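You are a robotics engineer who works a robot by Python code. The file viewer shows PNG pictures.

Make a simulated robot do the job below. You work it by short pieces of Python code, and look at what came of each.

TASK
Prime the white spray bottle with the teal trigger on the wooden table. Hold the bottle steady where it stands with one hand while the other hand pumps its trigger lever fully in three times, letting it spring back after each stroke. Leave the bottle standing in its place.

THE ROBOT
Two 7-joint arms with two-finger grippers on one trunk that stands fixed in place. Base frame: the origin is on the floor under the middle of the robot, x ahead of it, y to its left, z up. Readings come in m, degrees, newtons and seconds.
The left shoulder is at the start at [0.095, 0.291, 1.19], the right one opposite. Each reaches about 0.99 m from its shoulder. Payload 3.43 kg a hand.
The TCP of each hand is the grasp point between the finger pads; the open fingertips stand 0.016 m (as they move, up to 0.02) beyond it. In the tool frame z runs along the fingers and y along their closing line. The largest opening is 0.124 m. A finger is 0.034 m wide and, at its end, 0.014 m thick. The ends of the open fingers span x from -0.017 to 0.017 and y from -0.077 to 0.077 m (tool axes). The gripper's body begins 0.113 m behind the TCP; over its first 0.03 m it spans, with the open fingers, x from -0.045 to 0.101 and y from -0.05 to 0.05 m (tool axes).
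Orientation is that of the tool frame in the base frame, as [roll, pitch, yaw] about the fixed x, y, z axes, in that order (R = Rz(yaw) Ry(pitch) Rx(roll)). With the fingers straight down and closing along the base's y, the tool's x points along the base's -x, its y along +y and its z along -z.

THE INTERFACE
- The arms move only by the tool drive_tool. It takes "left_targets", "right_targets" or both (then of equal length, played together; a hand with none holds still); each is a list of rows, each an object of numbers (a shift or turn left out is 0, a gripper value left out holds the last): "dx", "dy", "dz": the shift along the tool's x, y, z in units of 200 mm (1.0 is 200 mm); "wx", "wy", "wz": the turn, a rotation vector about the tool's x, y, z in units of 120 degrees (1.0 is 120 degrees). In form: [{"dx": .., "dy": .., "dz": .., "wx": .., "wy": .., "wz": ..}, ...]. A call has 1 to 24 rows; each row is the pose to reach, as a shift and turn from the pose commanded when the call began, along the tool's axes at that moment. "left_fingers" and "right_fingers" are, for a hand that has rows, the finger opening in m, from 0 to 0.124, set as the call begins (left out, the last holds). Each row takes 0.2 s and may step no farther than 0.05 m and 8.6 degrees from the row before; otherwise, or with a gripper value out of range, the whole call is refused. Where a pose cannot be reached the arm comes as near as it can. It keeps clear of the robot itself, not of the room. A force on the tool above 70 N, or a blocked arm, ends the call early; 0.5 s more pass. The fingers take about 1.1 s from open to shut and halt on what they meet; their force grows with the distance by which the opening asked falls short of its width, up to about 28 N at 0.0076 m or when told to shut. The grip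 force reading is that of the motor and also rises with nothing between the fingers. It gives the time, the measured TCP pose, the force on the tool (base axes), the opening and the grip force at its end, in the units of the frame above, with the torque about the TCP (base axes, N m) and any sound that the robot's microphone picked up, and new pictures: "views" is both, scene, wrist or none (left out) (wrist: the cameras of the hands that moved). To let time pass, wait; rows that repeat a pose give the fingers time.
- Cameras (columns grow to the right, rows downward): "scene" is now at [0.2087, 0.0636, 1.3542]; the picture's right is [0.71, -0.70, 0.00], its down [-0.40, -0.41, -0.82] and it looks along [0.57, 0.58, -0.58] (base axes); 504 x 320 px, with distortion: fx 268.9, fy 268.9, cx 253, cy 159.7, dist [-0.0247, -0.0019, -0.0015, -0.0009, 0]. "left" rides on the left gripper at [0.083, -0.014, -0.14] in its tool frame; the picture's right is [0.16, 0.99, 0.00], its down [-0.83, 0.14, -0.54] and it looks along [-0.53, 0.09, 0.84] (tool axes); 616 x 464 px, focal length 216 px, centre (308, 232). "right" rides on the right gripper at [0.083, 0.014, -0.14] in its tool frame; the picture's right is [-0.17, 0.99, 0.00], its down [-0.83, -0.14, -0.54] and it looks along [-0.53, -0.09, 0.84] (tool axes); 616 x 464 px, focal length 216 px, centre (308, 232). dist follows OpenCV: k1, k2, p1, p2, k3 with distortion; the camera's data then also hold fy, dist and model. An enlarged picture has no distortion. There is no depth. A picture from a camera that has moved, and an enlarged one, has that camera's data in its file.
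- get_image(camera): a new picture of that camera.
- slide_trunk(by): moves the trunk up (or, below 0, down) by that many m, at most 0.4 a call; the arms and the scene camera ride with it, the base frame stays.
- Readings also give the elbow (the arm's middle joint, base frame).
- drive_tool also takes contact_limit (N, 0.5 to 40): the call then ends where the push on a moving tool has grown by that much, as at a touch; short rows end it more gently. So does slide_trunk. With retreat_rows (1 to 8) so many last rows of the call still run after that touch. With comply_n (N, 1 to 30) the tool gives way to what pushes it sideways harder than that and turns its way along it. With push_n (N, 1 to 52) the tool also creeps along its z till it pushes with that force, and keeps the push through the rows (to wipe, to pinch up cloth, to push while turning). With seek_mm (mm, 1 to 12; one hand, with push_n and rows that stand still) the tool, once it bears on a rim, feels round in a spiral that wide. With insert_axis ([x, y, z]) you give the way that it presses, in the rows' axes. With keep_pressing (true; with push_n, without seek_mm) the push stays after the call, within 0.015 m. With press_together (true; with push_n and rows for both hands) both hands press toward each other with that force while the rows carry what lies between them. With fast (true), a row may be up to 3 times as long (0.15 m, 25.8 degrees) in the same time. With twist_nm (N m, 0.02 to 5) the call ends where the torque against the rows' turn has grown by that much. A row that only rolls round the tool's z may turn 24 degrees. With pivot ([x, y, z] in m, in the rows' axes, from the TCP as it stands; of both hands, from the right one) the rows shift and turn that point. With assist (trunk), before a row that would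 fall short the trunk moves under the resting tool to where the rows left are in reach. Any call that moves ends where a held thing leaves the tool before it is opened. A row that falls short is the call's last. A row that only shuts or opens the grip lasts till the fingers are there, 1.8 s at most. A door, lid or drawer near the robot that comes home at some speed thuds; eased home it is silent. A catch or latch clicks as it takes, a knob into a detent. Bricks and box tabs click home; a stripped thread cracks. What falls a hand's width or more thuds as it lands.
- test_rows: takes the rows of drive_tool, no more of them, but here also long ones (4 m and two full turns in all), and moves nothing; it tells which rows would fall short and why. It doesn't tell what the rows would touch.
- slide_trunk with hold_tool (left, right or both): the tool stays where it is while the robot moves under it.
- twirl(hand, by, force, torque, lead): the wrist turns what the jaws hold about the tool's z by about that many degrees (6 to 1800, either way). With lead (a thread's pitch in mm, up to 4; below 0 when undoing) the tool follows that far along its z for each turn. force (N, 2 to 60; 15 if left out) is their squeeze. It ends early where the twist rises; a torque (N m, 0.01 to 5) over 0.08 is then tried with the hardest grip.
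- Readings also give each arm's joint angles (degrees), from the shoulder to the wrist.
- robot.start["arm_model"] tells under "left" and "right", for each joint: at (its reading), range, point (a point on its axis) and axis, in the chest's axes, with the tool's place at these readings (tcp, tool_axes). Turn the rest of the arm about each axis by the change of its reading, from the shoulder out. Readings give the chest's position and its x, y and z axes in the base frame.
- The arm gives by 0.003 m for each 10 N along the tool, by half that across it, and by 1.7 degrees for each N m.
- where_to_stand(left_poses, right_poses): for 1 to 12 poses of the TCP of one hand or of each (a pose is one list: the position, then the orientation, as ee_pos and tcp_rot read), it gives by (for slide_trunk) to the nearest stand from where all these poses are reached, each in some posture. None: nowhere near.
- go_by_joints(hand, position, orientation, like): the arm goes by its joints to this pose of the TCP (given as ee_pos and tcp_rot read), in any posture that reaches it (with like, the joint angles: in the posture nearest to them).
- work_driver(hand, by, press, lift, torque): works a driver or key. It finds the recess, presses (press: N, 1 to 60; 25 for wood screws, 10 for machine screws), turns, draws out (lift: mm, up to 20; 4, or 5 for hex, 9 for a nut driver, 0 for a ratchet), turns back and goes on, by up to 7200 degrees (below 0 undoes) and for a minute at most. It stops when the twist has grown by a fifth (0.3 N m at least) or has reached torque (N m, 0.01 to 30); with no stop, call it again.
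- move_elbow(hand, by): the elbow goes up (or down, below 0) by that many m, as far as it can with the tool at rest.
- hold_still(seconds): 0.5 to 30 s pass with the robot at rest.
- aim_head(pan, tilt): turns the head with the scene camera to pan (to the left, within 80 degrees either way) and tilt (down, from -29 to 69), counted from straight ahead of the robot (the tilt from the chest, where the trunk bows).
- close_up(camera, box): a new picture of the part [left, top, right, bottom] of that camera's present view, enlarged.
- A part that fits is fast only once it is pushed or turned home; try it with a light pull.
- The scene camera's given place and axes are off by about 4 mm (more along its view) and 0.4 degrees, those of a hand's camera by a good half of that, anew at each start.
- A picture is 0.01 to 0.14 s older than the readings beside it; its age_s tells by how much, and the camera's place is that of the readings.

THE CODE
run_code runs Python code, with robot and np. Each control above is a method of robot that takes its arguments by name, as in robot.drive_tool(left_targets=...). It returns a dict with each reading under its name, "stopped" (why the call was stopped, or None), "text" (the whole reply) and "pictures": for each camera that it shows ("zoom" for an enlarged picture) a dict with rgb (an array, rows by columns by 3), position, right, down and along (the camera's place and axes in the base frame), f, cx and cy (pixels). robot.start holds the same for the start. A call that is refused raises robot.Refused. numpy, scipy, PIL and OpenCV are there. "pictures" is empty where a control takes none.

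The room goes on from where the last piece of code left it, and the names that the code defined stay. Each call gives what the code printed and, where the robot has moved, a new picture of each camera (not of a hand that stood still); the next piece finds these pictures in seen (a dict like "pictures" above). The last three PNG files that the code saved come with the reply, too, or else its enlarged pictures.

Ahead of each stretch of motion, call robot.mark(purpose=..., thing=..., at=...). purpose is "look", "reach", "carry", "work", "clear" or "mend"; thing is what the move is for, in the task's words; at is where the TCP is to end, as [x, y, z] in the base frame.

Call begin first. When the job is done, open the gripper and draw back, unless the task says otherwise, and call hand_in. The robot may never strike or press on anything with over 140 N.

Request:
begin()

```text
The code runs in /workdir/runs/start0.
t: 0.0
left_ee_pos: [0.4582, 0.5426, 1.0057]
left_tcp_rot: [-180.0, 0.0, -179.8]
left_contact_force: [0.5, 0.3, 0.9]
left_torque: [0.01, -0.01, 0.0]
left_finger_gap: 0.1237
left_grip_force: 0.0
left_joint angles: [18.6, 126.6, 7.9, 113.1, -65.6, 28.1, 126.9]
left_elbow: [0.1853, 0.5953, 1.406]
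right_ee_pos: [0.5248, -0.4005, 1.0451]
right_tcp_rot: [-180.0, 0.1, 180.0]
right_contact_force: [0.1, 0.0, -0.1]
right_torque: [-0.02, 0.03, 0.01]
right_finger_gap: 0.124
right_grip_force: 0.1
right_joint angles: [-0.4, 135.9, 39.2, 110.6, -71.1, 32.2, 144.5]
right_elbow: [0.2789, -0.5469, 1.4152]
trunk travel left (down, up): [-0.343, 0.248]
chest position: [0.079, 0.0001, 1.2021]
chest axes: [[0.8321, 0.0003, -0.5546], [-0.0004, 1.0, 0.0], [0.5546, 0.0002, 0.8321]]
head pan, tilt: [45.6, 35.1]
at 0 s; pictures: scene, right, left
```

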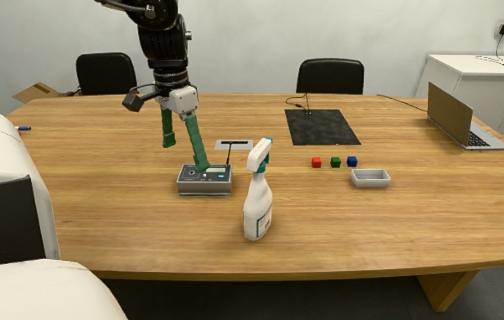

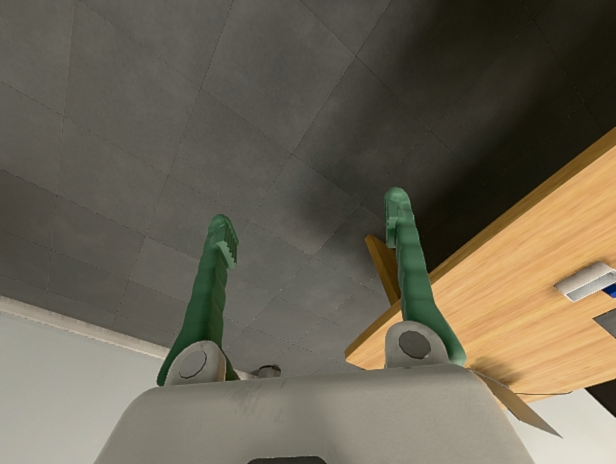

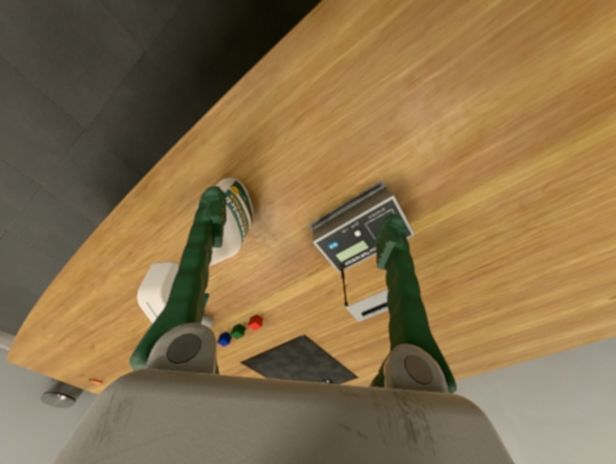

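```python
import numpy as np, cv2
from PIL import Image
print(robot.start.keys())
for k,v in robot.start['pictures'].items():
    print(k,{a:b for a,b in v.items() if a!='rgb'})
print(robot.start['arm_model'])
z=robot.close_up(camera='scene',box=[200,125,320,250])
print(z['text'])
z1=z['pictures']['zoom']; print({a:b for a,b in z1.items() if a!='rgb'}, z1['rgb'].shape)
Image.fromarray(z1['rgb']).save('z1.png')
z=robot.close_up(camera='left',box=[110,160,290,350])
z2=z['pictures']['zoom']; print({a:b for a,b in z2.items() if a!='rgb'}, z2['rgb'].shape)
Image.fromarray(z2['rgb']).save('z2.png')
z=robot.close_up(camera='scene',box=[230,130,290,185])
z3=z['pictures']['zoom']; print({a:b for a,b in z3.items() if a!='rgb'}, z3['rgb'].shape)
Image.fromarray(z3['rgb']).save('z3.png')
```

```text
dict_keys(['stopped', 'text', 't', 'left_ee_pos', 'left_tcp_rot', 'left_contact_force', 'left_torque', 'left_finger_gap', 'left_grip_force', 'left_joint angles', 'left_elbow', 'right_ee_pos', 'right_tcp_rot', 'right_contact_force', 'right_torque', 'right_finger_gap', 'right_grip_force', 'right_joint angles', 'right_elbow', 'trunk travel left (down, up)', 'chest position', 'chest axes', 'head pan, tilt', 'pictures', 'arm_model'])
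scene {'position': array([0.2087, 0.0636, 1.3542]), 'right': array([ 0.7149, -0.6993,  0.    ]), 'down': array([-0.4024, -0.4114, -0.8178]), 'along': array([ 0.5719,  0.5846, -0.5755]), 'f': 268.9, 'cx': 253.0, 'cy': 159.7, 'fy': 268.9, 'dist': array([-0.0247, -0.0019, -0.0015, -0.0009,  0.    ]), 'model': 'radial', 'age_s': 0.041}
right {'position': array([ 0.4418, -0.3874,  1.1853]), 'right': array([0.1641, 0.9864, 0.002 ]), 'down': array([ 0.8307, -0.1393,  0.5389]), 'along': array([ 0.5318, -0.0866, -0.8423]), 'f': 215.9, 'cx': 308.0, 'cy': 232.0, 'age_s': 0.037}
left {'position': array([0.3754, 0.528 , 1.1465]), 'right': array([-1.677e-01,  9.858e-01, -1.000e-04]), 'down': array([0.8299, 0.1412, 0.5397]), 'along': array([ 0.5321,  0.0905, -0.8419]), 'f': 215.9, 'cx': 308.0, 'cy': 232.0, 'age_s': 0.029}
{'left': {'at': [18.61, 126.6, 7.93, 113.15, -65.59, 28.07, 126.93], 'range': [[-66.0, 170.0], [-23.0, 147.0], [-147.0, 147.0], [2.0, 144.0], [-84.0, 84.0], [-115.0, 115.0], [-172.0, 172.0]], 'point': [[0.02, 0.216, 0.0], [0.02, 0.291, 0.0], [-0.002, 0.3836, 0.0652], [-0.0242, 0.5972, 0.231], [0.2305, 0.5123, 0.2984], [0.2886, 0.5425, 0.252], [0.3191, 0.5425, 0.2062]], 'axis': [[0.0, -1.0, 0.0], [0.9477, 0.0, 0.3192], [0.1903, -0.8028, -0.5651], [0.3846, 0.5905, -0.7095], [-0.1801, -0.7058, -0.6851], [-0.6654, 0.6003, -0.4436], [-0.5545, 0.0003, 0.8322]], 'slides': [False, False, False, False, False, False, False], 'tcp': [0.4245, 0.5425, 0.0481], 'tool_axes': [[-0.8322, -0.0006, -0.5545], [-0.0004, 1.0, -0.0006], [0.5545, -0.0003, -0.8322]]}, 'right': {'at': [-0.38, 135.88, 39.22, 110.59, -71.11, 32.16, 144.47], 'range': [[-66.0, 170.0], [-23.0, 147.0], [-147.0, 147.0], [2.0, 144.0], [-84.0, 84.0], [-115.0, 115.0], [-172.0, 172.0]], 'point': [[0.02, -0.2161, 0.0], [0.02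, -0.291, 0.0], [0.0206, -0.3713, 0.0829], [0.0468, -0.5443, 0.2902], [0.2554, -0.376, 0.3592], [0.322, -0.4008, 0.322], [0.3525, -0.4008, 0.2762]], 'axis': [[0.0, -1.0, 0.0], [-1.0, 0.0, 0.0067], [0.0048, -0.6962, 0.7178], [-0.6287, 0.5561, 0.5436], [0.278, -0.4921, 0.825], [0.4836, 0.8137, 0.3224], [0.5547, 0.0, -0.8321]], 'slides': [False, False, False, False, False, False, False], 'tcp': [0.4579, -0.4008, 0.1181], 'tool_axes': [[-0.8321, 0.0001, -0.5547], [0.0, 1.0, 0.0001], [0.5547, 0.0, -0.8321]]}}
2.54 times; it has an f, cx and cy of its own
{'position': array([0.2087, 0.0636, 1.3542]), 'right': array([ 0.7149, -0.6993,  0.    ]), 'down': array([-0.4024, -0.4114, -0.8178]), 'along': array([ 0.5719,  0.5846, -0.5755]), 'f': 682.5, 'cx': 233.9, 'cy': 88.1, 'age_s': 0.041} (319, 504, 3)
{'position': array([0.3754, 0.528 , 1.1465]), 'right': array([-1.677e-01,  9.858e-01, -1.000e-04]), 'down': array([0.8299, 0.1412, 0.5397]), 'along': array([ 0.5321,  0.0905, -0.8419]), 'f': 527.2, 'cx': 571.7, 'cy': 175.8, 'age_s': 0.029} (464, 616, 3)
{'position': array([0.2087, 0.0636, 1.3542]), 'right': array([ 0.7149, -0.6993,  0.    ]), 'down': array([-0.4024, -0.4114, -0.8178]), 'along': array([ 0.5719,  0.5846, -0.5755]), 'f': 1557.4, 'cx': 211.3, 'cy': 172.1, 'age_s': 0.041} (319, 504, 3)
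at 0 s; pictures: z1.png, z2.png, z3.png
```

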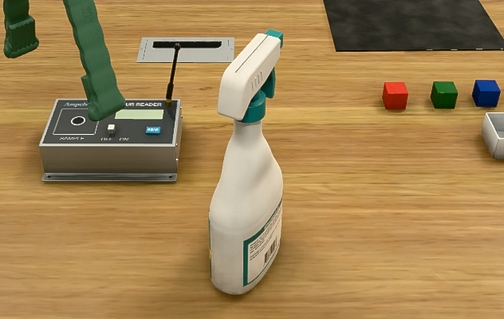

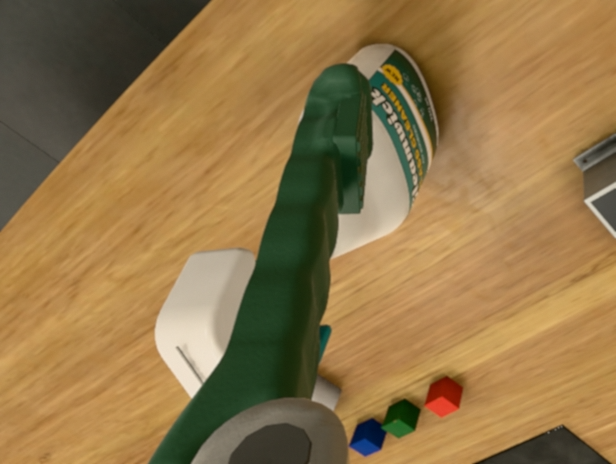

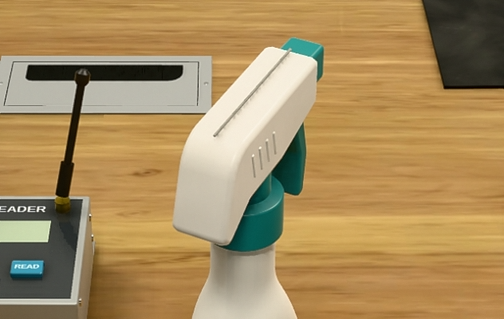

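```python
def ray(p,u,v):
    if 'dist' in p:
        K=np.array([[p['f'],0,p['cx']],[0,p.get('fy',p['f']),p['cy']],[0,0,1]])
        x,y=cv2.undistortPoints(np.array([[[u,v]]],float),K,np.array(p['dist']))[0,0]
    else:
        x=(u-p['cx'])/p['f']; y=(v-p['cy'])/p['f']
    d=p['along']+x*p['right']+y*p['down']
    return np.array(p['position']),d/np.linalg.norm(d)
def proj(p,X):
    d=np.array(X)-p['position']; z=d@p['along']; x=d@p['right']/z; y=d@p['down']/z
    if 'dist' in p:
        k1,k2,p1,p2,k3=p['dist']; r=x*x+y*y; s=1+k1*r+k2*r*r+k3*r**3
        x,y=x*s+2*p1*x*y+p2*(r+2*x*x), y*s+p1*(r+2*y*y)+2*p2*x*y
    return np.array([p['cx']+p['f']*x,p['cy']+p['f']*y])
def tri(*obs):
    A=np.zeros((3,3));b=np.zeros(3);R=[]
    for p,u,v in obs:
        o,d=ray(p,u,v);M=np.eye(3)-np.outer(d,d);A+=M;b+=M@o;R.append((o,M))
    X=np.linalg.solve(A,b)
    return X,[round(float(np.linalg.norm(M@(X-o))),4) for o,M in R]
def onz(p,u,v,z):
    o,d=ray(p,u,v);return o+d*(z-o[2])/d[2]
def zoom(cam,box,name,s=2):
    z=robot.close_up(camera=cam,box=box)['pictures']['zoom']
    z=dict(z); 
    im=Image.fromarray(z['rgb']); im=im.resize((im.width*s,im.height*s),Image.LANCZOS); im.save(name)
    z['rgb']=np.array(im); z['f']*=s; z['cx']=z['cx']*s+(s-1)/2; z['cy']=z['cy']*s+(s-1)/2
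    return z
np.set_printoptions(precision=4,suppress=True)
a1=zoom('scene',[170,130,400,250],'a1.png')
a2=zoom('left',[120,160,420,400],'a2.png')
a3=zoom('scene',[220,180,300,245],'a3.png')
```

```text
at 0 s; pictures: a1.png, a2.png, a3.png
```

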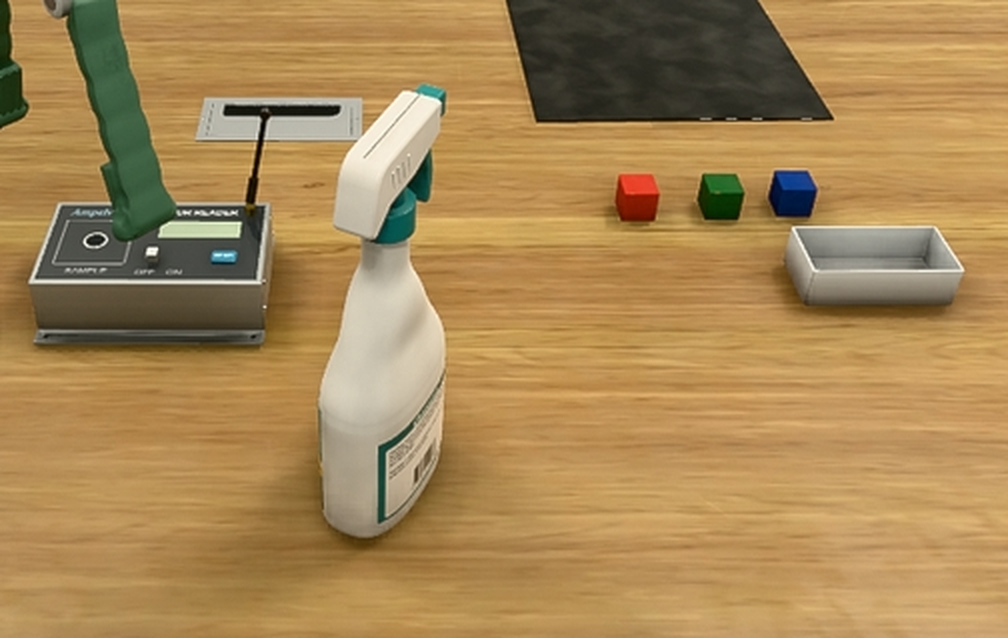

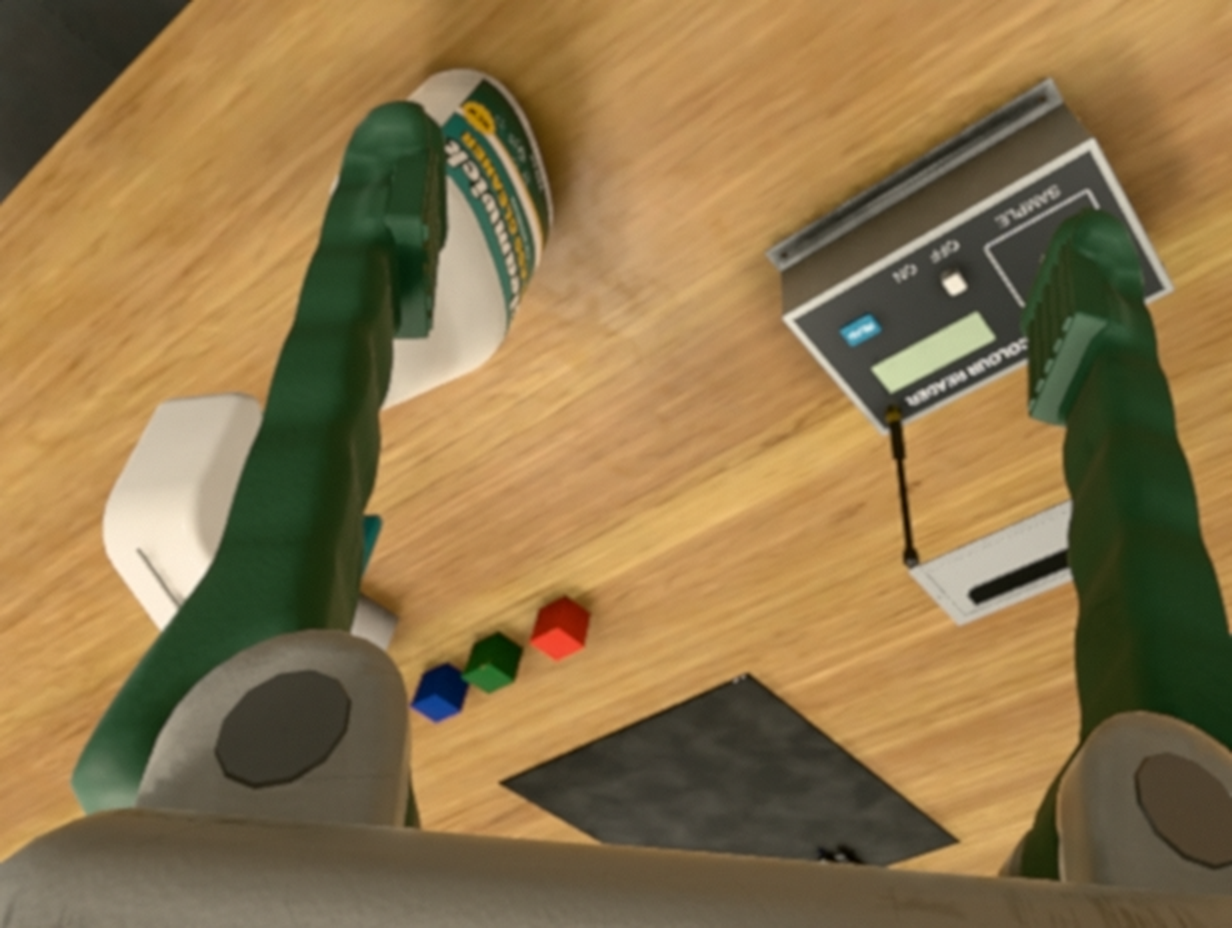

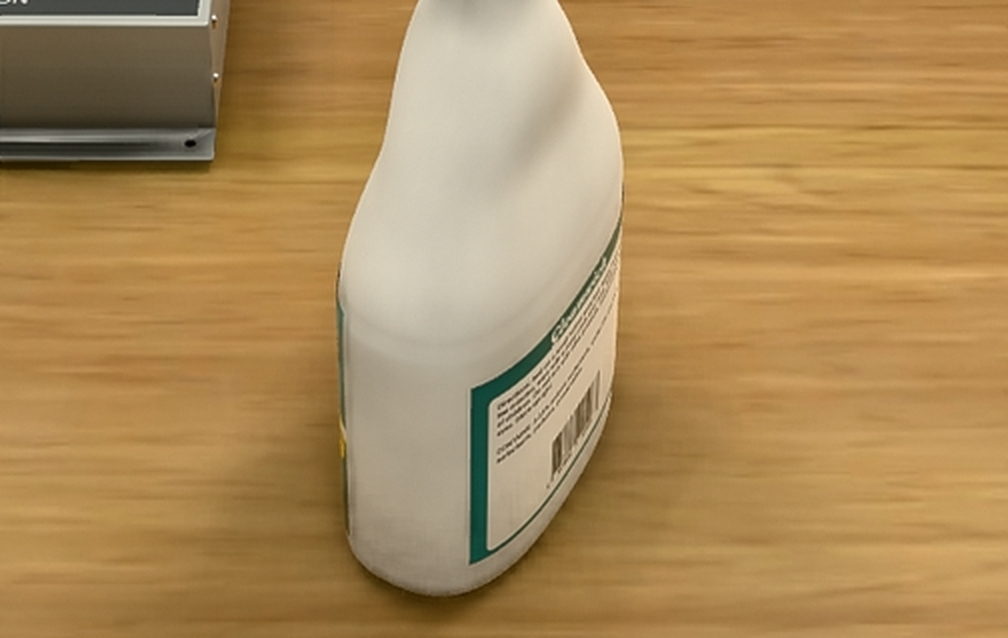

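```python
for n,p,q in [('mat1',(536,121),(748,673)),('mat2',(833,119),(500,782)),('dev1',(261,283),(785,319)),('dev2',(29,282),(1094,141)),('devb',(263,344),(767,254)),('devb2',(34,345),(1050,79)),('ant',(265,112),(911,558)),('line',(364,158),(139,549)),('trig',(422,198),(378,517)),('read',(224,256),(860,331))]:
    print(n,tri((a1,*p),(a2,*q)))
b1=zoom('scene',[240,134,280,178],'b1.png')
b2=zoom('left',[130,250,230,335],'b2.png')
```

```text
mat1 (array([0.9821, 0.6192, 0.7654]), [0.0027, 0.0027])
mat2 (array([1.1945, 0.4266, 0.7601]), [0.0033, 0.0033])
dev1 (array([0.6096, 0.5785, 0.8108]), [0.0006, 0.0006])
dev2 (array([0.4898, 0.6903, 0.8167]), [0.0019, 0.0019])
devb (array([0.6006, 0.5682, 0.7647]), [0.0003, 0.0003])
devb2 (array([0.4809, 0.683 , 0.7664]), [0.0025, 0.0025])
ant (array([0.6777, 0.6486, 0.8934]), [0.0025, 0.0025])
line (array([0.5521, 0.4147, 1.0225]), [0.0027, 0.0027])
trig (array([0.6198, 0.4354, 0.952 ]), [0.0032, 0.0032])
read (array([0.6055, 0.6148, 0.8176]), [0.0003, 0.0003])
at 0 s; pictures: b1.png, b2.png
```

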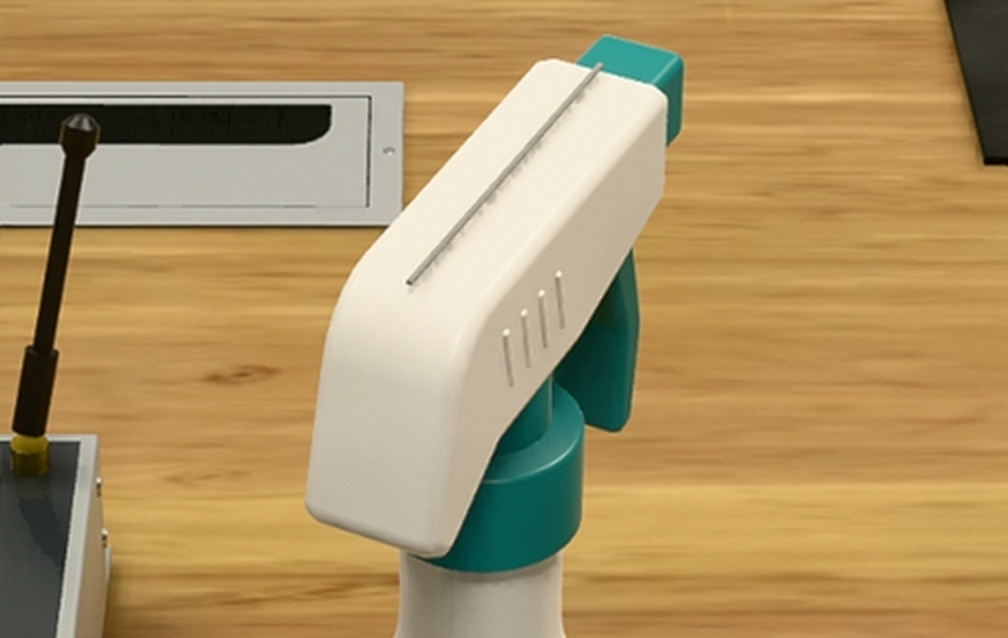

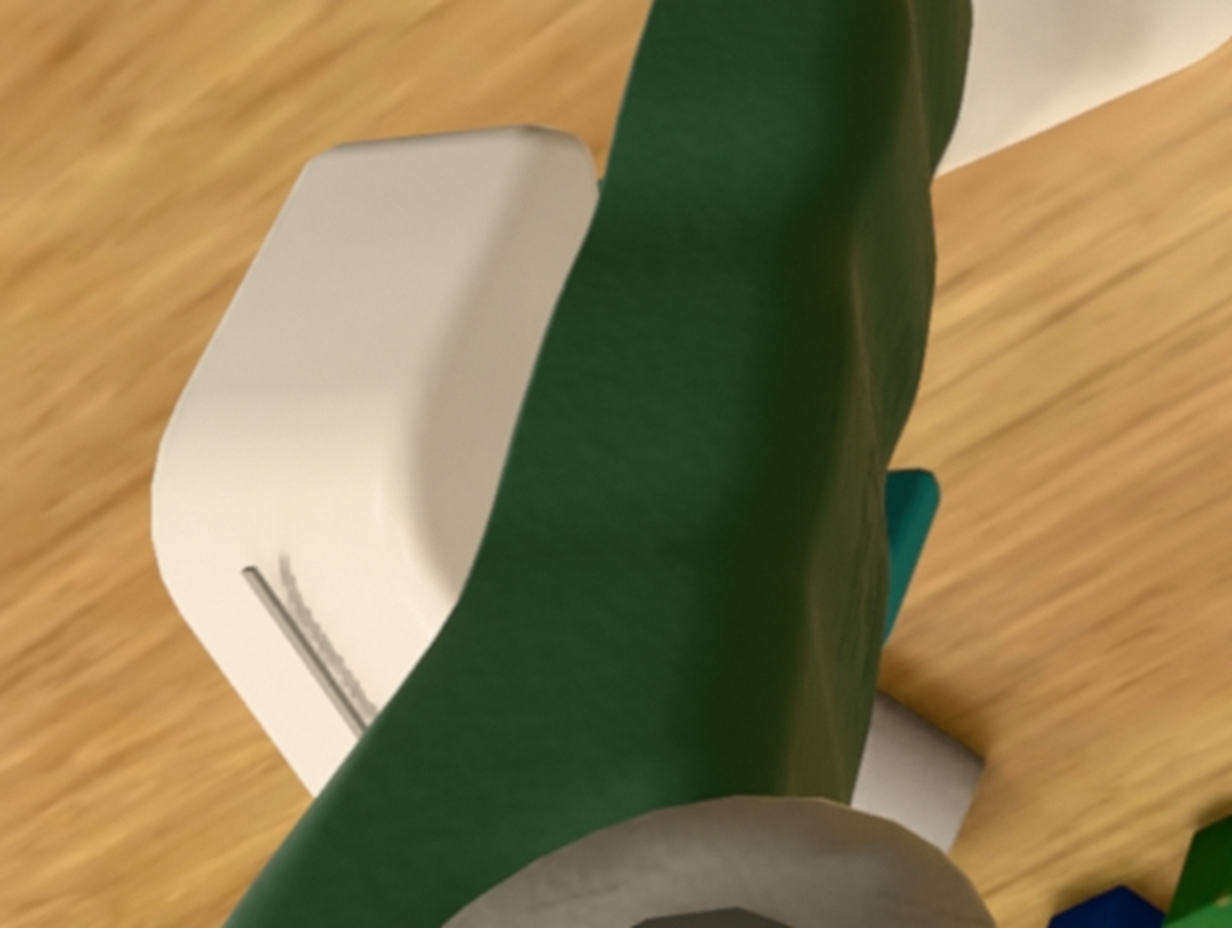

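```python
P0,e=tri((b1,409,284),(b2,248,570));print(P0,e)
for zt in (1.0225,):
    A=onz(b1,409,284,zt);B=onz(b1,600,65,zt);print(A,B,np.degrees(np.arctan2(*(B-A)[[1,0]])),np.linalg.norm(B-A))
    A2=onz(b2,248,570,zt);B2=onz(b2,364,732,zt);print(A2,B2,np.degrees(np.arctan2(*(B2-A2)[[1,0]])))
print(tri((b1,312,512),(b2,560,132)),tri((b1,440,553),(b2,315,158)))
h=(B-A);h[2]=0;h/=np.linalg.norm(h);n=np.array([-h[1],h[0],0])
def onplane(p,u,v,P,nn):
    o,d=ray(p,u,v);return o+d*((P-o)@nn)/(d@nn)
def loc(X): return np.array([(X-A)@h,(X-A)@n,X[2]])
for nm,p,uv,off in [('trig tip R',b1,(622,430),-0.007),('trig knee',b1,(638,320),-0.007),('trig top',b1,(632,252),-0.007),('noz front',b1,(645,44),0),('collar near bottom',b1,(490,572),-0.006),('collar near top',b1,(490,482),-0.006),('back bot',b1,(372,538),0),('front botR',b1,(664,190),-0.014),('base near',a3,(420,596),0),('shoulder near',a3,(400,345),0)]:
    X=onplane(p,*uv,A+n*off,n);print(nm,X,loc(X))
# table edge
for uv in [(100,271),(250,273),(400,268),(500,260)]:
    print(onz(robot.start['pictures']['scene'],*uv,0.763))
for uv in [(350,550),(400,590),(445,597),(490,580),(540,535),(580,475),(610,415)]:
    X=onz(a3,*uv,0.765);print(X,loc(X))
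```

```text
[0.5521 0.4145 1.0225] [0.0024, 0.0024]
[0.5555 0.4167 1.0225] [0.6241 0.4412 1.0225] 19.66455592503385 0.0728301022132452
[0.548  0.416  1.0225] [0.5678 0.4208 1.0225] 13.823561669277588
(array([0.5376, 0.4215, 0.9837]), [0.0019, 0.0019]) (array([0.5439, 0.3994, 0.9843]), [0.0019, 0.0019])
trig tip R [0.6254 0.4343 0.9504] [ 0.0717 -0.007   0.9504]
trig knee [0.6305 0.4361 0.9705] [ 0.0771 -0.007   0.9705]
trig top [0.6267 0.4347 0.9871] [ 0.073  -0.007   0.9871]
noz front [0.6426 0.4479 1.0162] [ 0.0925 -0.      1.0162]
collar near bottom [0.575  0.4173 0.9557] [ 0.0185 -0.006   0.9557]
collar near top [0.5744 0.4171 0.9747] [ 0.0179 -0.006   0.9747]
back bot [0.5431 0.4123 0.9827] [-0.0131 -0.      0.9827]
front botR [0.625  0.4267 1.0041] [ 0.0688 -0.014   1.0041]
base near [0.5442 0.4127 0.7351] [-0.0121 -0.      0.7351]
shoulder near [0.5339 0.409  0.8486] [-0.0229  0.      0.8486]
[0.2028 0.5876 0.763 ]
[0.4608 0.3315 0.763 ]
[0.7309 0.0818 0.763 ]
[ 0.9346 -0.0942  0.763 ]
[0.5249 0.4206 0.765 ] [-0.0276  0.0139  0.765 ]
[0.5254 0.4011 0.765 ] [-0.0336 -0.0046  0.765 ]
[0.5326 0.3908 0.765 ] [-0.0303 -0.0167  0.765 ]
[0.5454 0.3862 0.765 ] [-0.0198 -0.0253  0.765 ]
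[0.5663 0.3873 0.765 ] [ 0.0003 -0.0314  0.765 ]
[0.59  0.394 0.765] [ 0.0248 -0.033   0.765 ]
[0.6126 0.4032 0.765 ] [ 0.0492 -0.032   0.765 ]
at 0 s; pictures: none, as the robot has not moved
```

```python
from scipy.spatial.transform import Rotation as Rot
c1=zoom('scene',[110,70,230,180],'c1.png')
c2=zoom('right',[140,170,480,400],'c2.png')
def Rof(head,tilt,xup=True):
    a=np.radians(head);t=np.radians(tilt)
    z=np.array([np.cos(a)*np.cos(t),np.sin(a)*np.cos(t),-np.sin(t)])
    x=np.array([np.cos(a)*np.sin(t),np.sin(a)*np.sin(t),np.cos(t)])*(1 if xup else -1)
    return np.c_[x,np.cross(z,x),z]
def rpy(R): return [float(v) for v in Rot.from_matrix(R).as_euler('xyz',degrees=True)]
def Rm(e): return Rot.from_euler('xyz',e,degrees=True).as_matrix()
def pose(p,R): return [float(v) for v in p]+rpy(R)
for xup in (True,False):
  for tilt in (0,20,35,50):
    r=robot.where_to_stand(right_poses=[pose([0.572,0.414,0.85],Rof(19,tilt,xup))])
    print('R hold',xup,tilt,r['text'])
  for tilt in (0,15):
    r=robot.where_to_stand(left_poses=[pose([0.595,0.425,0.96],Rof(-71,tilt,xup))])
    print('L pump',xup,tilt,r['text'])
    r=robot.where_to_stand(right_poses=[pose([0.595,0.425,0.96],Rof(109,tilt,xup))])
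    print('R pump',xup,tilt,r['text'])
```

```text
code5:15: UserWarning: Gimbal lock detected. Setting third angle to zero since it is not possible to uniquely determine all angles.
  r=robot.where_to_stand(right_poses=[pose([0.572,0.414,0.85],Rof(19,tilt,xup))])
R hold True 0 by: None
R hold True 20 by: None
R hold True 35 by: None
R hold True 50 by: None
code5:18: UserWarning: Gimbal lock detected. Setting third angle to zero since it is not possible to uniquely determine all angles.
  r=robot.where_to_stand(left_poses=[pose([0.595,0.425,0.96],Rof(-71,tilt,xup))])
L pump True 0 by: -0.1
code5:20: UserWarning: Gimbal lock detected. Setting third angle to zero since it is not possible to uniquely determine all angles.
  r=robot.where_to_stand(right_poses=[pose([0.595,0.425,0.96],Rof(109,tilt,xup))])
R pump True 0 by: None
L pump True 15 by: 0.0
R pump True 15 by: None
R hold False 0 by: None
R hold False 20 by: None
R hold False 35 by: None
R hold False 50 by: None
L pump False 0 by: -0.1
R pump False 0 by: None
L pump False 15 by: 0.0
R pump False 15 by: None
at 0 s; pictures: scene, c1.png, c2.png
```

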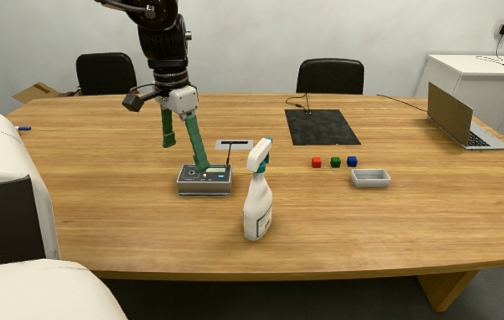

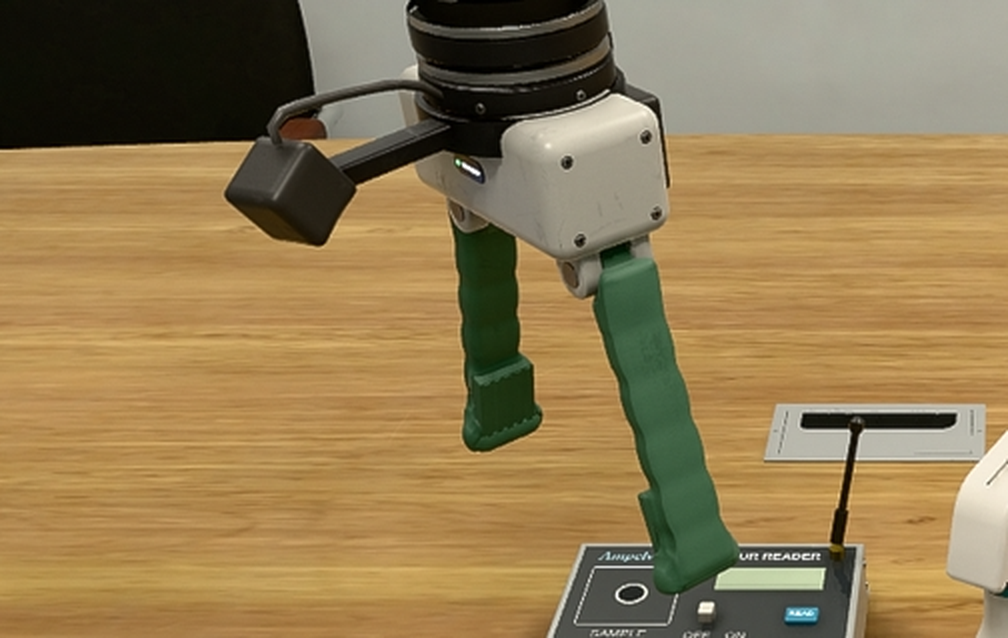

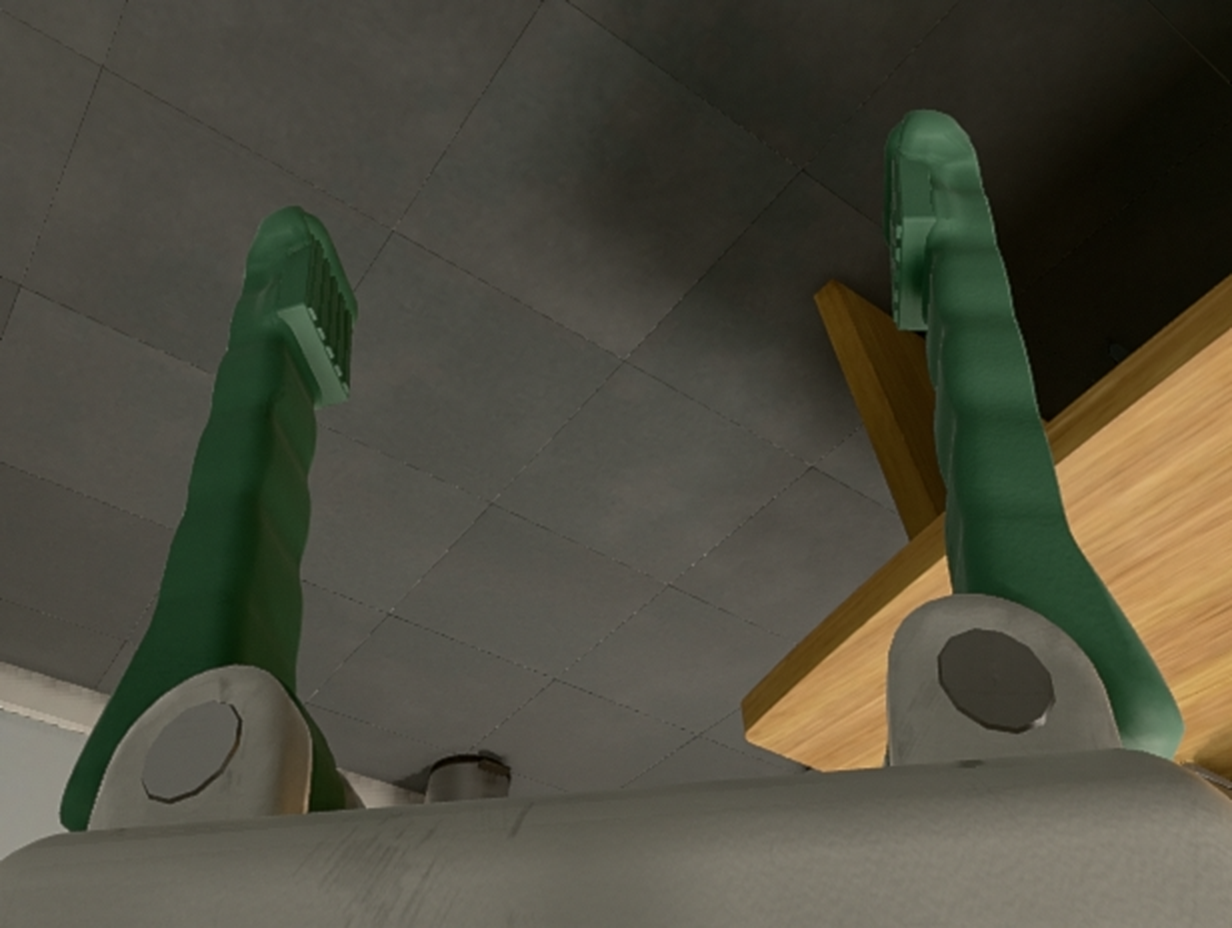

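```python
import warnings; warnings.filterwarnings('ignore')
for P in ([0.572,0.414,0.85],[0.575,0.418,0.91]):
  print(P)
  for head in (19,30,40,50,60,75,90,109):
    print(head,[ (tilt,robot.where_to_stand(right_poses=[pose(P,Rof(head,tilt,True))])['by']) for tilt in (1,10,20,35,50)])
```

```text
[0.572, 0.414, 0.85]
19 [(1, None), (10, None), (20, None), (35, None), (50, None)]
30 [(1, None), (10, None), (20, None), (35, None), (50, None)]
40 [(1, None), (10, None), (20, None), (35, None), (50, None)]
50 [(1, None), (10, None), (20, None), (35, None), (50, None)]
60 [(1, -0.2), (10, -0.2), (20, -0.1), (35, None), (50, None)]
75 [(1, -0.3), (10, -0.2), (20, -0.1), (35, None), (50, None)]
90 [(1, -0.3), (10, -0.2), (20, None), (35, None), (50, None)]
109 [(1, None), (10, None), (20, None), (35, None), (50, None)]
[0.575, 0.418, 0.91]
19 [(1, None), (10, None), (20, None), (35, None), (50, None)]
30 [(1, None), (10, None), (20, None), (35, None), (50, None)]
40 [(1, None), (10, None), (20, None), (35, None), (50, None)]
50 [(1, None), (10, None), (20, None), (35, None), (50, None)]
60 [(1, -0.1), (10, -0.1), (20, -0.1), (35, None), (50, None)]
75 [(1, -0.2), (10, -0.2), (20, -0.1), (35, None), (50, None)]
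90 [(1, -0.2), (10, -0.1), (20, None), (35, None), (50, None)]
109 [(1, None), (10, None), (20, None), (35, None), (50, None)]
at 0 s; pictures: scene
```

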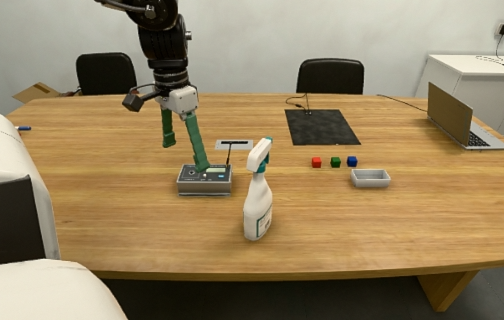

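```python
S=robot.start
cur={'left':(np.array(S['left_ee_pos']),Rm(S['left_tcp_rot'])),'right':(np.array(S['right_ee_pos']),Rm(S['right_tcp_rot']))}
def row(p0,R0,p,R):
    d=R0.T@(np.array(p)-p0)/0.2; w=Rot.from_matrix(R0.T@R).as_rotvec(degrees=True)/120
    return dict(zip(['dx','dy','dz','wx','wy','wz'],[float(v) for v in (*d,*w)]))
for hd,t,xu in [(19,20,False),(40,20,False),(75,20,False),(100,15,False)]:
    try: print(hd,t,robot.test_rows(right_targets=[row(*cur['right'],[0.572,0.414,0.85],Rof(hd,t,xu))])['text'])
    except Exception as e: print(e)
for P in ([0.578,0.412,0.85],[0.602,0.42,0.96]):
  print(P)
  for head in (80,85,90,95,100,105):
    print(head,[ (tilt,robot.where_to_stand(right_poses=[pose(P,Rof(head,tilt,True))])['by']) for tilt in (-5,1,5,10,15,20)])
```

```text
19 20 right hand would fall short: row 1 (row 1: joint 5, 7 at its end (1 is at the shoulder); short by 0.653 m and 56.0 degrees; no clear posture reaches the last pose from here; with assist the robot looks for a place from which the rows are in reach)
40 20 right hand would fall short: row 1 (row 1: joint 2, 5, 7 at its end (1 is at the shoulder); short by 0.58 m and 54.0 degrees; no clear posture reaches the last pose from here; it does with the tool turned by [8.0, 7.0, 28.0] degrees about the base axes; with assist the robot looks for a place from which the rows are in reach)
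75 20 right hand would fall short: row 1 (row 1: joint 2 at its end (1 is at the shoulder); short by 0.504 m and 59.0 degrees; another posture of the arm reaches the last pose; with assist the robot looks for a place from which the rows are in reach)
100 15 right hand would fall short: row 1 (row 1: joint 2 at its end (1 is at the shoulder); short by 0.431 m and 61.0 degrees; no clear posture reaches the last pose from here; it does with the tool turned by [1.0, -8.0, -29.0] degrees about the base axes; with assist the robot looks for a place from which the rows are in reach)
[0.578, 0.412, 0.85]
80 [(-5, -0.3), (1, -0.3), (5, -0.3), (10, -0.2), (15, -0.2), (20, -0.1)]
85 [(-5, -0.3), (1, -0.3), (5, -0.3), (10, -0.2), (15, -0.1), (20, -0.1)]
90 [(-5, -0.3), (1, -0.3), (5, -0.3), (10, -0.2), (15, -0.1), (20, None)]
95 [(-5, -0.3), (1, -0.3), (5, -0.2), (10, None), (15, None), (20, None)]
100 [(-5, -0.2), (1, -0.2), (5, None), (10, None), (15, None), (20, None)]
105 [(-5, None), (1, None), (5, None), (10, None), (15, None), (20, None)]
[0.602, 0.42, 0.96]
80 [(-5, -0.2), (1, -0.2), (5, -0.1), (10, -0.1), (15, 0.0), (20, None)]
85 [(-5, -0.2), (1, -0.1), (5, -0.1), (10, None), (15, None), (20, None)]
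90 [(-5, -0.1), (1, -0.1), (5, None), (10, None), (15, None), (20, None)]
95 [(-5, None), (1, None), (5, None), (10, None), (15, None), (20, None)]
100 [(-5, None), (1, None), (5, None), (10, None), (15, None), (20, None)]
105 [(-5, None), (1, None), (5, None), (10, None), (15, None), (20, None)]
at 0 s; pictures: scene
```

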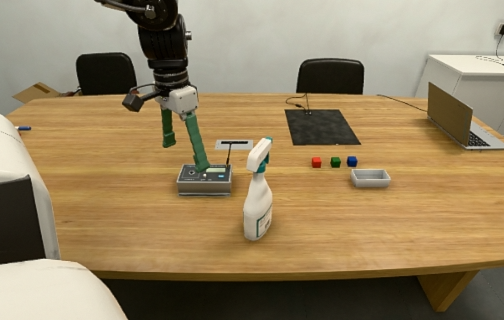

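```python
from scipy.optimize import least_squares
AM=S['arm_model']
def chest(r): return np.array(r['chest position']),np.array(r['chest axes']).T
def fk(hand,q,ch):
    m=AM[hand];R=np.eye(3);t=np.zeros(3);pts=[]
    for i in range(7):
        p=np.array(m['point'][i]);a=np.array(m['axis'][i]);a=a/np.linalg.norm(a)
        pts.append(R@p+t)
        Ri=Rot.from_rotvec(a*np.radians(q[i]-m['at'][i])).as_matrix()
        t=t+R@(p-Ri@p);R=R@Ri
    tcp=R@np.array(m['tcp'])+t;T=R@np.array(m['tool_axes']).T
    c,C=ch
    return c+C@tcp,C@T,np.array([c+C@p for p in pts])
ch0=chest(S)
for hd in('left','right'):
    p,R,pts=fk(hd,S[hd+'_joint angles'],ch0);print(p,R,pts,sep='\n')
def ik(hand,p,R,ch,q0,w=1e-4):
    rg=np.array(AM[hand]['range'])
    def f(q):
        pp,RR,_=fk(hand,q,ch)
        return np.r_[pp-p,0.2*Rot.from_matrix(R.T@RR).as_rotvec(),w*np.radians(q-q0)]
    s=least_squares(f,np.clip(q0,rg[:,0]+.1,rg[:,1]-.1),bounds=(rg[:,0],rg[:,1]),max_nfev=60)
    return s.x,np.linalg.norm(s.fun[:6])
rng=np.random.default_rng(0)
def iks(hand,p,R,ch,N=8):
    rg=np.array(AM[hand]['range']);out=[]
    for i in range(N):
        q,e=ik(hand,np.array(p),R,ch,rng.uniform(rg[:,0],rg[:,1]));out.append((e,q))
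    out.sort(key=lambda a:a[0]);return out
ch1=(ch0[0]+[0,0,-0.1],ch0[1])
for hd,t in [(19,20),(40,20),(60,20),(90,15)]:
    print(hd,t)
    for e,q in iks('right',[0.572,0.414,0.85],Rof(hd,t),ch1)[:4]: print('  ',round(e,4),q.round(0),fk('right',q,ch1)[2][3])
```

```text
[0.4586 0.543  1.0066]
[[-1.     -0.0016 -0.0007]
 [-0.0015  1.     -0.0005]
 [ 0.0007 -0.0005 -1.    ]]
[[0.0956 0.2161 1.191 ]
 [0.0955 0.2911 1.191 ]
 [0.1134 0.3837 1.2575]
 [0.1868 0.5973 1.4077]
 [0.4362 0.5128 1.3225]
 [0.4588 0.5431 1.2517]
 [0.4587 0.543  1.1966]]
[ 0.5254 -0.4004  1.0462]
[[-1.     -0.     -0.0011]
 [ 0.      1.      0.0001]
 [ 0.0011  0.0001 -1.    ]]
[[ 0.0957 -0.216   1.191 ]
 [ 0.0958 -0.2909  1.191 ]
 [ 0.1423 -0.3711  1.2597]
 [ 0.2792 -0.544   1.4176]
 [ 0.491  -0.3757  1.3591]
 [ 0.5257 -0.4005  1.2912]
 [ 0.5256 -0.4005  1.2362]]
19 20
   0.0637 [  98.  -23.  -94.   75.    7.  -66. -101.] [ 0.4025 -0.1111  0.9405]
   0.0637 [  98.  -23.  -94.   75.    7.  -66. -101.] [ 0.4025 -0.1111  0.9405]
   0.0637 [  98.  -23.  -94.   75.    7.  -66. -101.] [ 0.4025 -0.1111  0.9405]
   0.0637 [  98.  -23.  -94.   75.    7.  -66. -101.] [ 0.4025 -0.1111  0.9405]
40 20
   0.0148 [  97.  -23.  -91.   71.    2.  -54. -108.] [ 0.3999 -0.111   0.9353]
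   0.2451 [103. -23. 147.   2.  62. -28.   3.] [ 0.4228 -0.1565  0.9359]
   0.2451 [103. -23. 147.   2.  62. -28.   3.] [ 0.4228 -0.1565  0.9359]
   0.337 [-66. 147.  80. 121.  -1. -20. -92.] [ 0.43   -0.4738  1.0283]
60 20
   0.0 [105. -19. -93.  70. -10. -33. -99.] [ 0.4309 -0.1377  0.9759]
   0.0 [  90.  -19.  -76.   70.  -11.  -36. -123.] [ 0.3935 -0.1336  0.902 ]
   0.0 [ 112.  -20. -101.   71.   -8.  -31.  -87.] [ 0.439  -0.1318  1.0141]
   0.0708 [ 56. -23. -56.  82.   3. -36. 172.] [ 0.244  -0.1162  0.7802]
90 15
   0.0 [ 106.  -18.  -90.   52.  -14.   15. -112.] [ 0.4348 -0.1427  0.9808]
   0.0 [ 116.  -20. -116.   53.    9.   16.  -86.] [ 0.4427 -0.132   1.0324]
   0.0832 [ 73. -23. -34.  54. -47.  -6. 172.] [ 0.3364 -0.1241  0.8393]
   0.0832 [ 73. -23. -34.  54. -47.  -6. 172.] [ 0.3364 -0.1241  0.8393]
at 0 s; pictures: none, as the robot has not moved
```

```python
n1=np.cross(ray(b1,409,284)[1],ray(b1,600,65)[1]);n2=np.cross(ray(b2,248,570)[1],ray(b2,364,732)[1])
d=np.cross(n1,n2);d/=np.linalg.norm(d);d*=np.sign(d[0]);print(d,np.degrees(np.arctan2(d[1],d[0])))
d1=zoom('scene',[232,160,284,205],'d1.png')
d2=zoom('left',[195,170,275,270],'d2.png')
d3=zoom('scene',[232,198,284,243],'d3.png')
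```

```text
[0.9516 0.3023 0.0547] 17.622604212204703
at 0 s; pictures: d1.png, d2.png, d3.png
```

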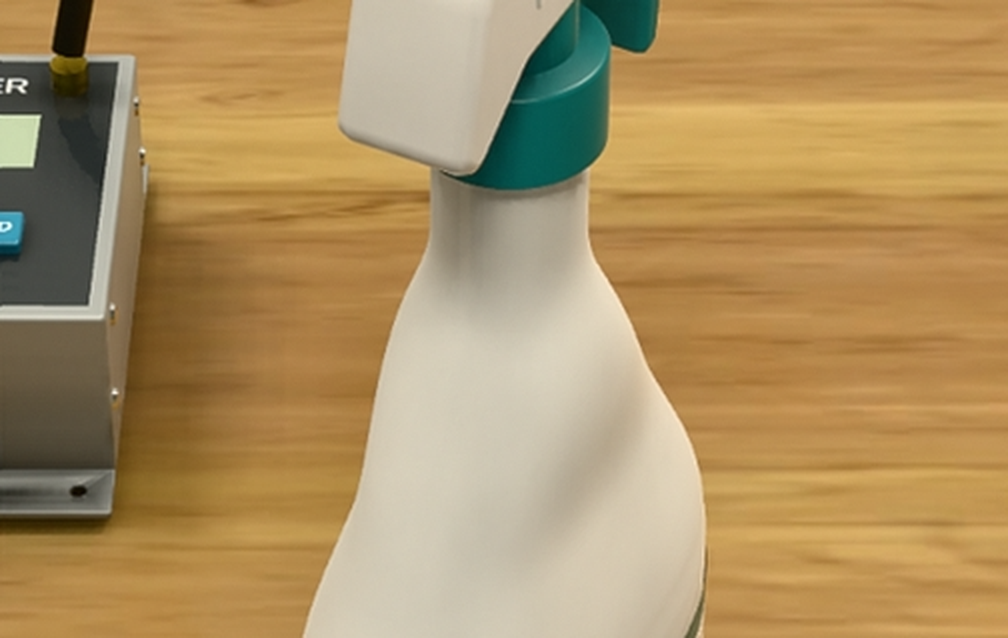

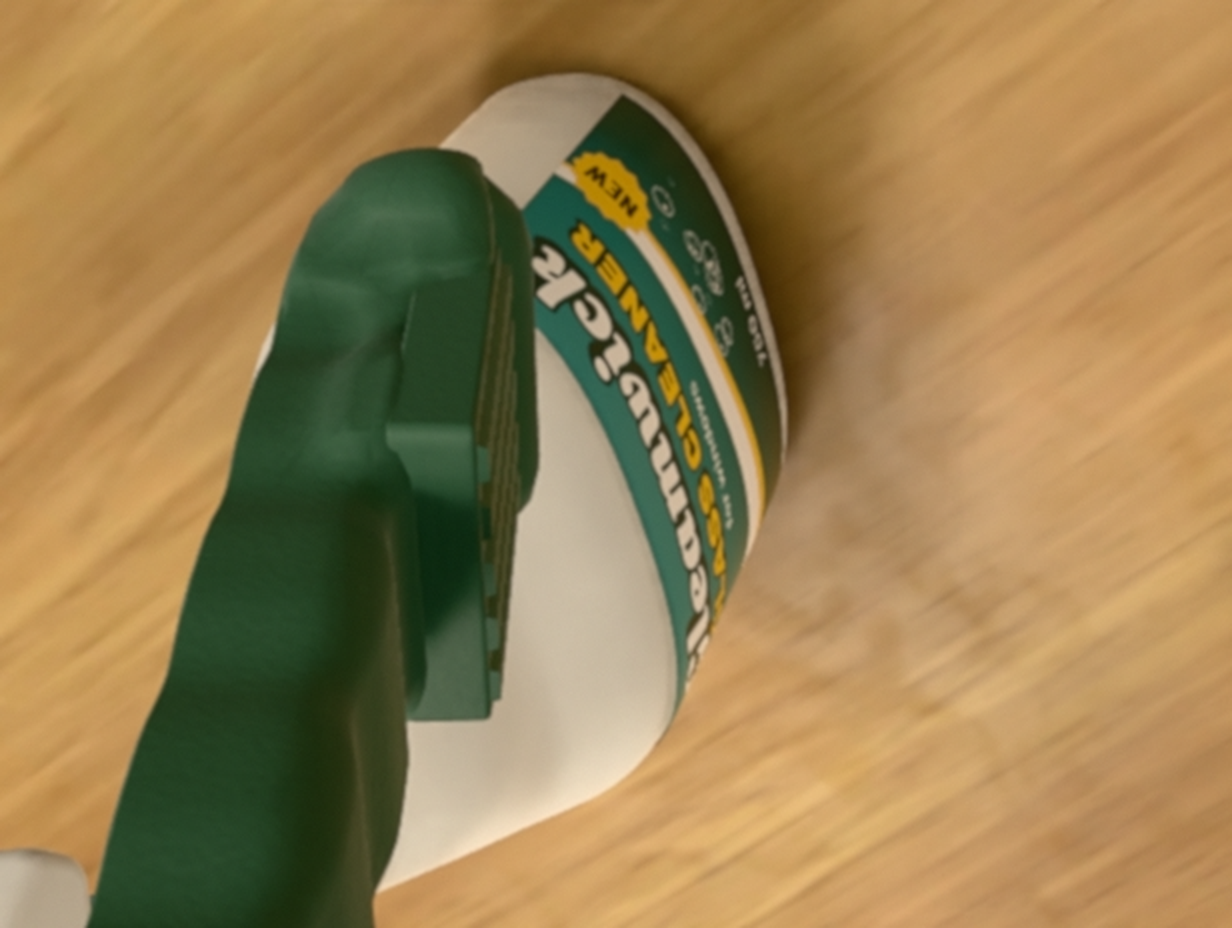

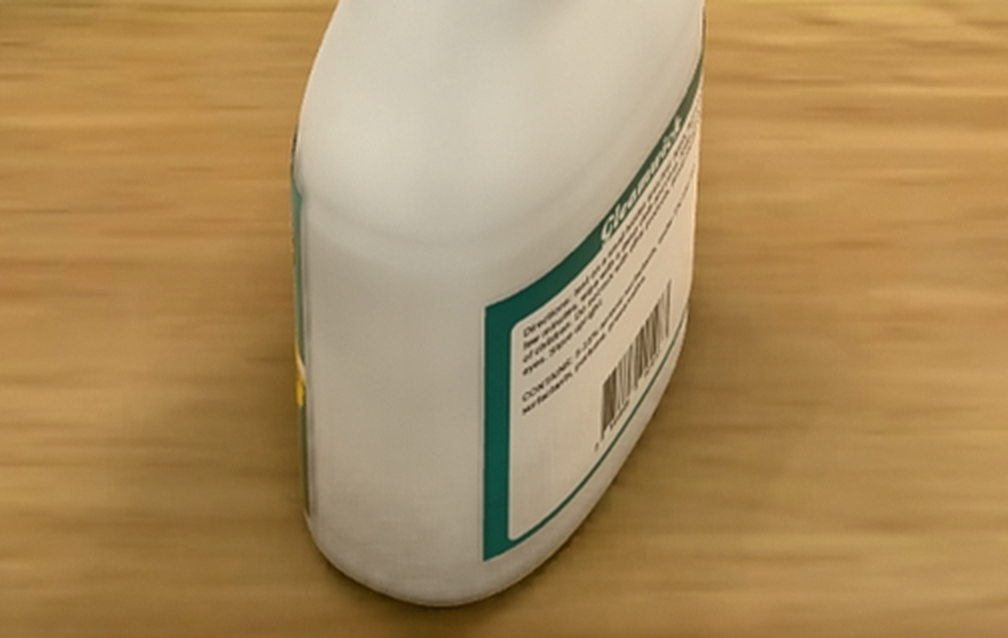

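```python
print(tri((d2,623,95),(d3,311,520)))
ps=[(310,530),(330,565),(380,595),(440,606),(500,592),(560,540),(620,465),(665,385),(686,320)]
pl=[(490,96),(530,78),(580,72),(630,84),(680,125),(730,200),(765,300),(785,390),(787,440)]
for zz in (0.755,0.76,0.765,0.77):
    Q=np.array([onz(d3,*u,zz) for u in ps]+[onz(d2,*u,zz) for u in pl])[:,:2]
    def f(x):
        c,s=np.cos(x[2]),np.sin(x[2]);D=Q-x[:2];u=D@[c,s];v=D@[-s,c]
        r=(abs(u/x[3])**x[5]+abs(v/x[4])**x[5])**(1/x[5])
        return np.r_[(1-1/r)*np.hypot(u,v),0.001*(x[5]-2.4)]
    s=least_squares(f,[0.575,0.42,0.3,0.055,0.03,2.4]);print(zz,s.x,np.degrees(s.x[2]),np.std(s.fun))
print(Q)
N=np.array([0.583,0.4245,0]);vd=np.array([0.72,0.695,0])
for uv in [(432,200),(588,200),(428,245),(590,245),(395,320),(630,320),(375,400),(667,400),(355,500),(703,500)]:
    print(uv,onplane(d1,*uv,N,vd))
```

```text
(array([0.5264, 0.4217, 0.7687]), [0.0003, 0.0003])
0.755 [0.58   0.4219 0.2847 0.052  0.0256 2.8686] 16.310504386689157 0.0012531902341262704
0.76 [0.5782 0.4214 0.2937 0.0527 0.0276 2.6355] 16.82970168472691 0.0003941466238429628
0.765 [0.5757 0.4205 0.3079 0.0521 0.0295 2.6355] 17.643799492461053 0.000761075128800391
0.77 [0.5728 0.4195 0.3258 0.051  0.0311 2.7771] 18.665937205000063 0.0014091702585268724
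[[0.5236 0.4193]
 [0.5207 0.4106]
 [0.5227 0.399 ]
 [0.529  0.3893]
 [0.5393 0.3837]
 [0.5561 0.3842]
 [0.5775 0.3886]
 [0.5985 0.3961]
 [0.614  0.4047]
 [0.5307 0.3966]
 [0.5258 0.4044]
 [0.5229 0.4139]
 [0.5237 0.4233]
 [0.5304 0.4329]
 [0.5445 0.4428]
 [0.5653 0.4503]
 [0.5855 0.455 ]
 [0.5975 0.4558]]
(432, 200) [0.5723 0.4356 0.9447]
(588, 200) [0.5911 0.4161 0.9453]
(428, 245) [0.5718 0.4361 0.9347]
(590, 245) [0.5915 0.4157 0.9353]
(395, 320) [0.5677 0.4403 0.9174]
(630, 320) [0.5967 0.4103 0.9184]
(375, 400) [0.5652 0.443  0.8985]
(667, 400) [0.6017 0.4051 0.8999]
(355, 500) [0.5624 0.4458 0.874 ]
(703, 500) [0.6069 0.3997 0.8757]
at 0 s; pictures: none, as the robot has not moved
```

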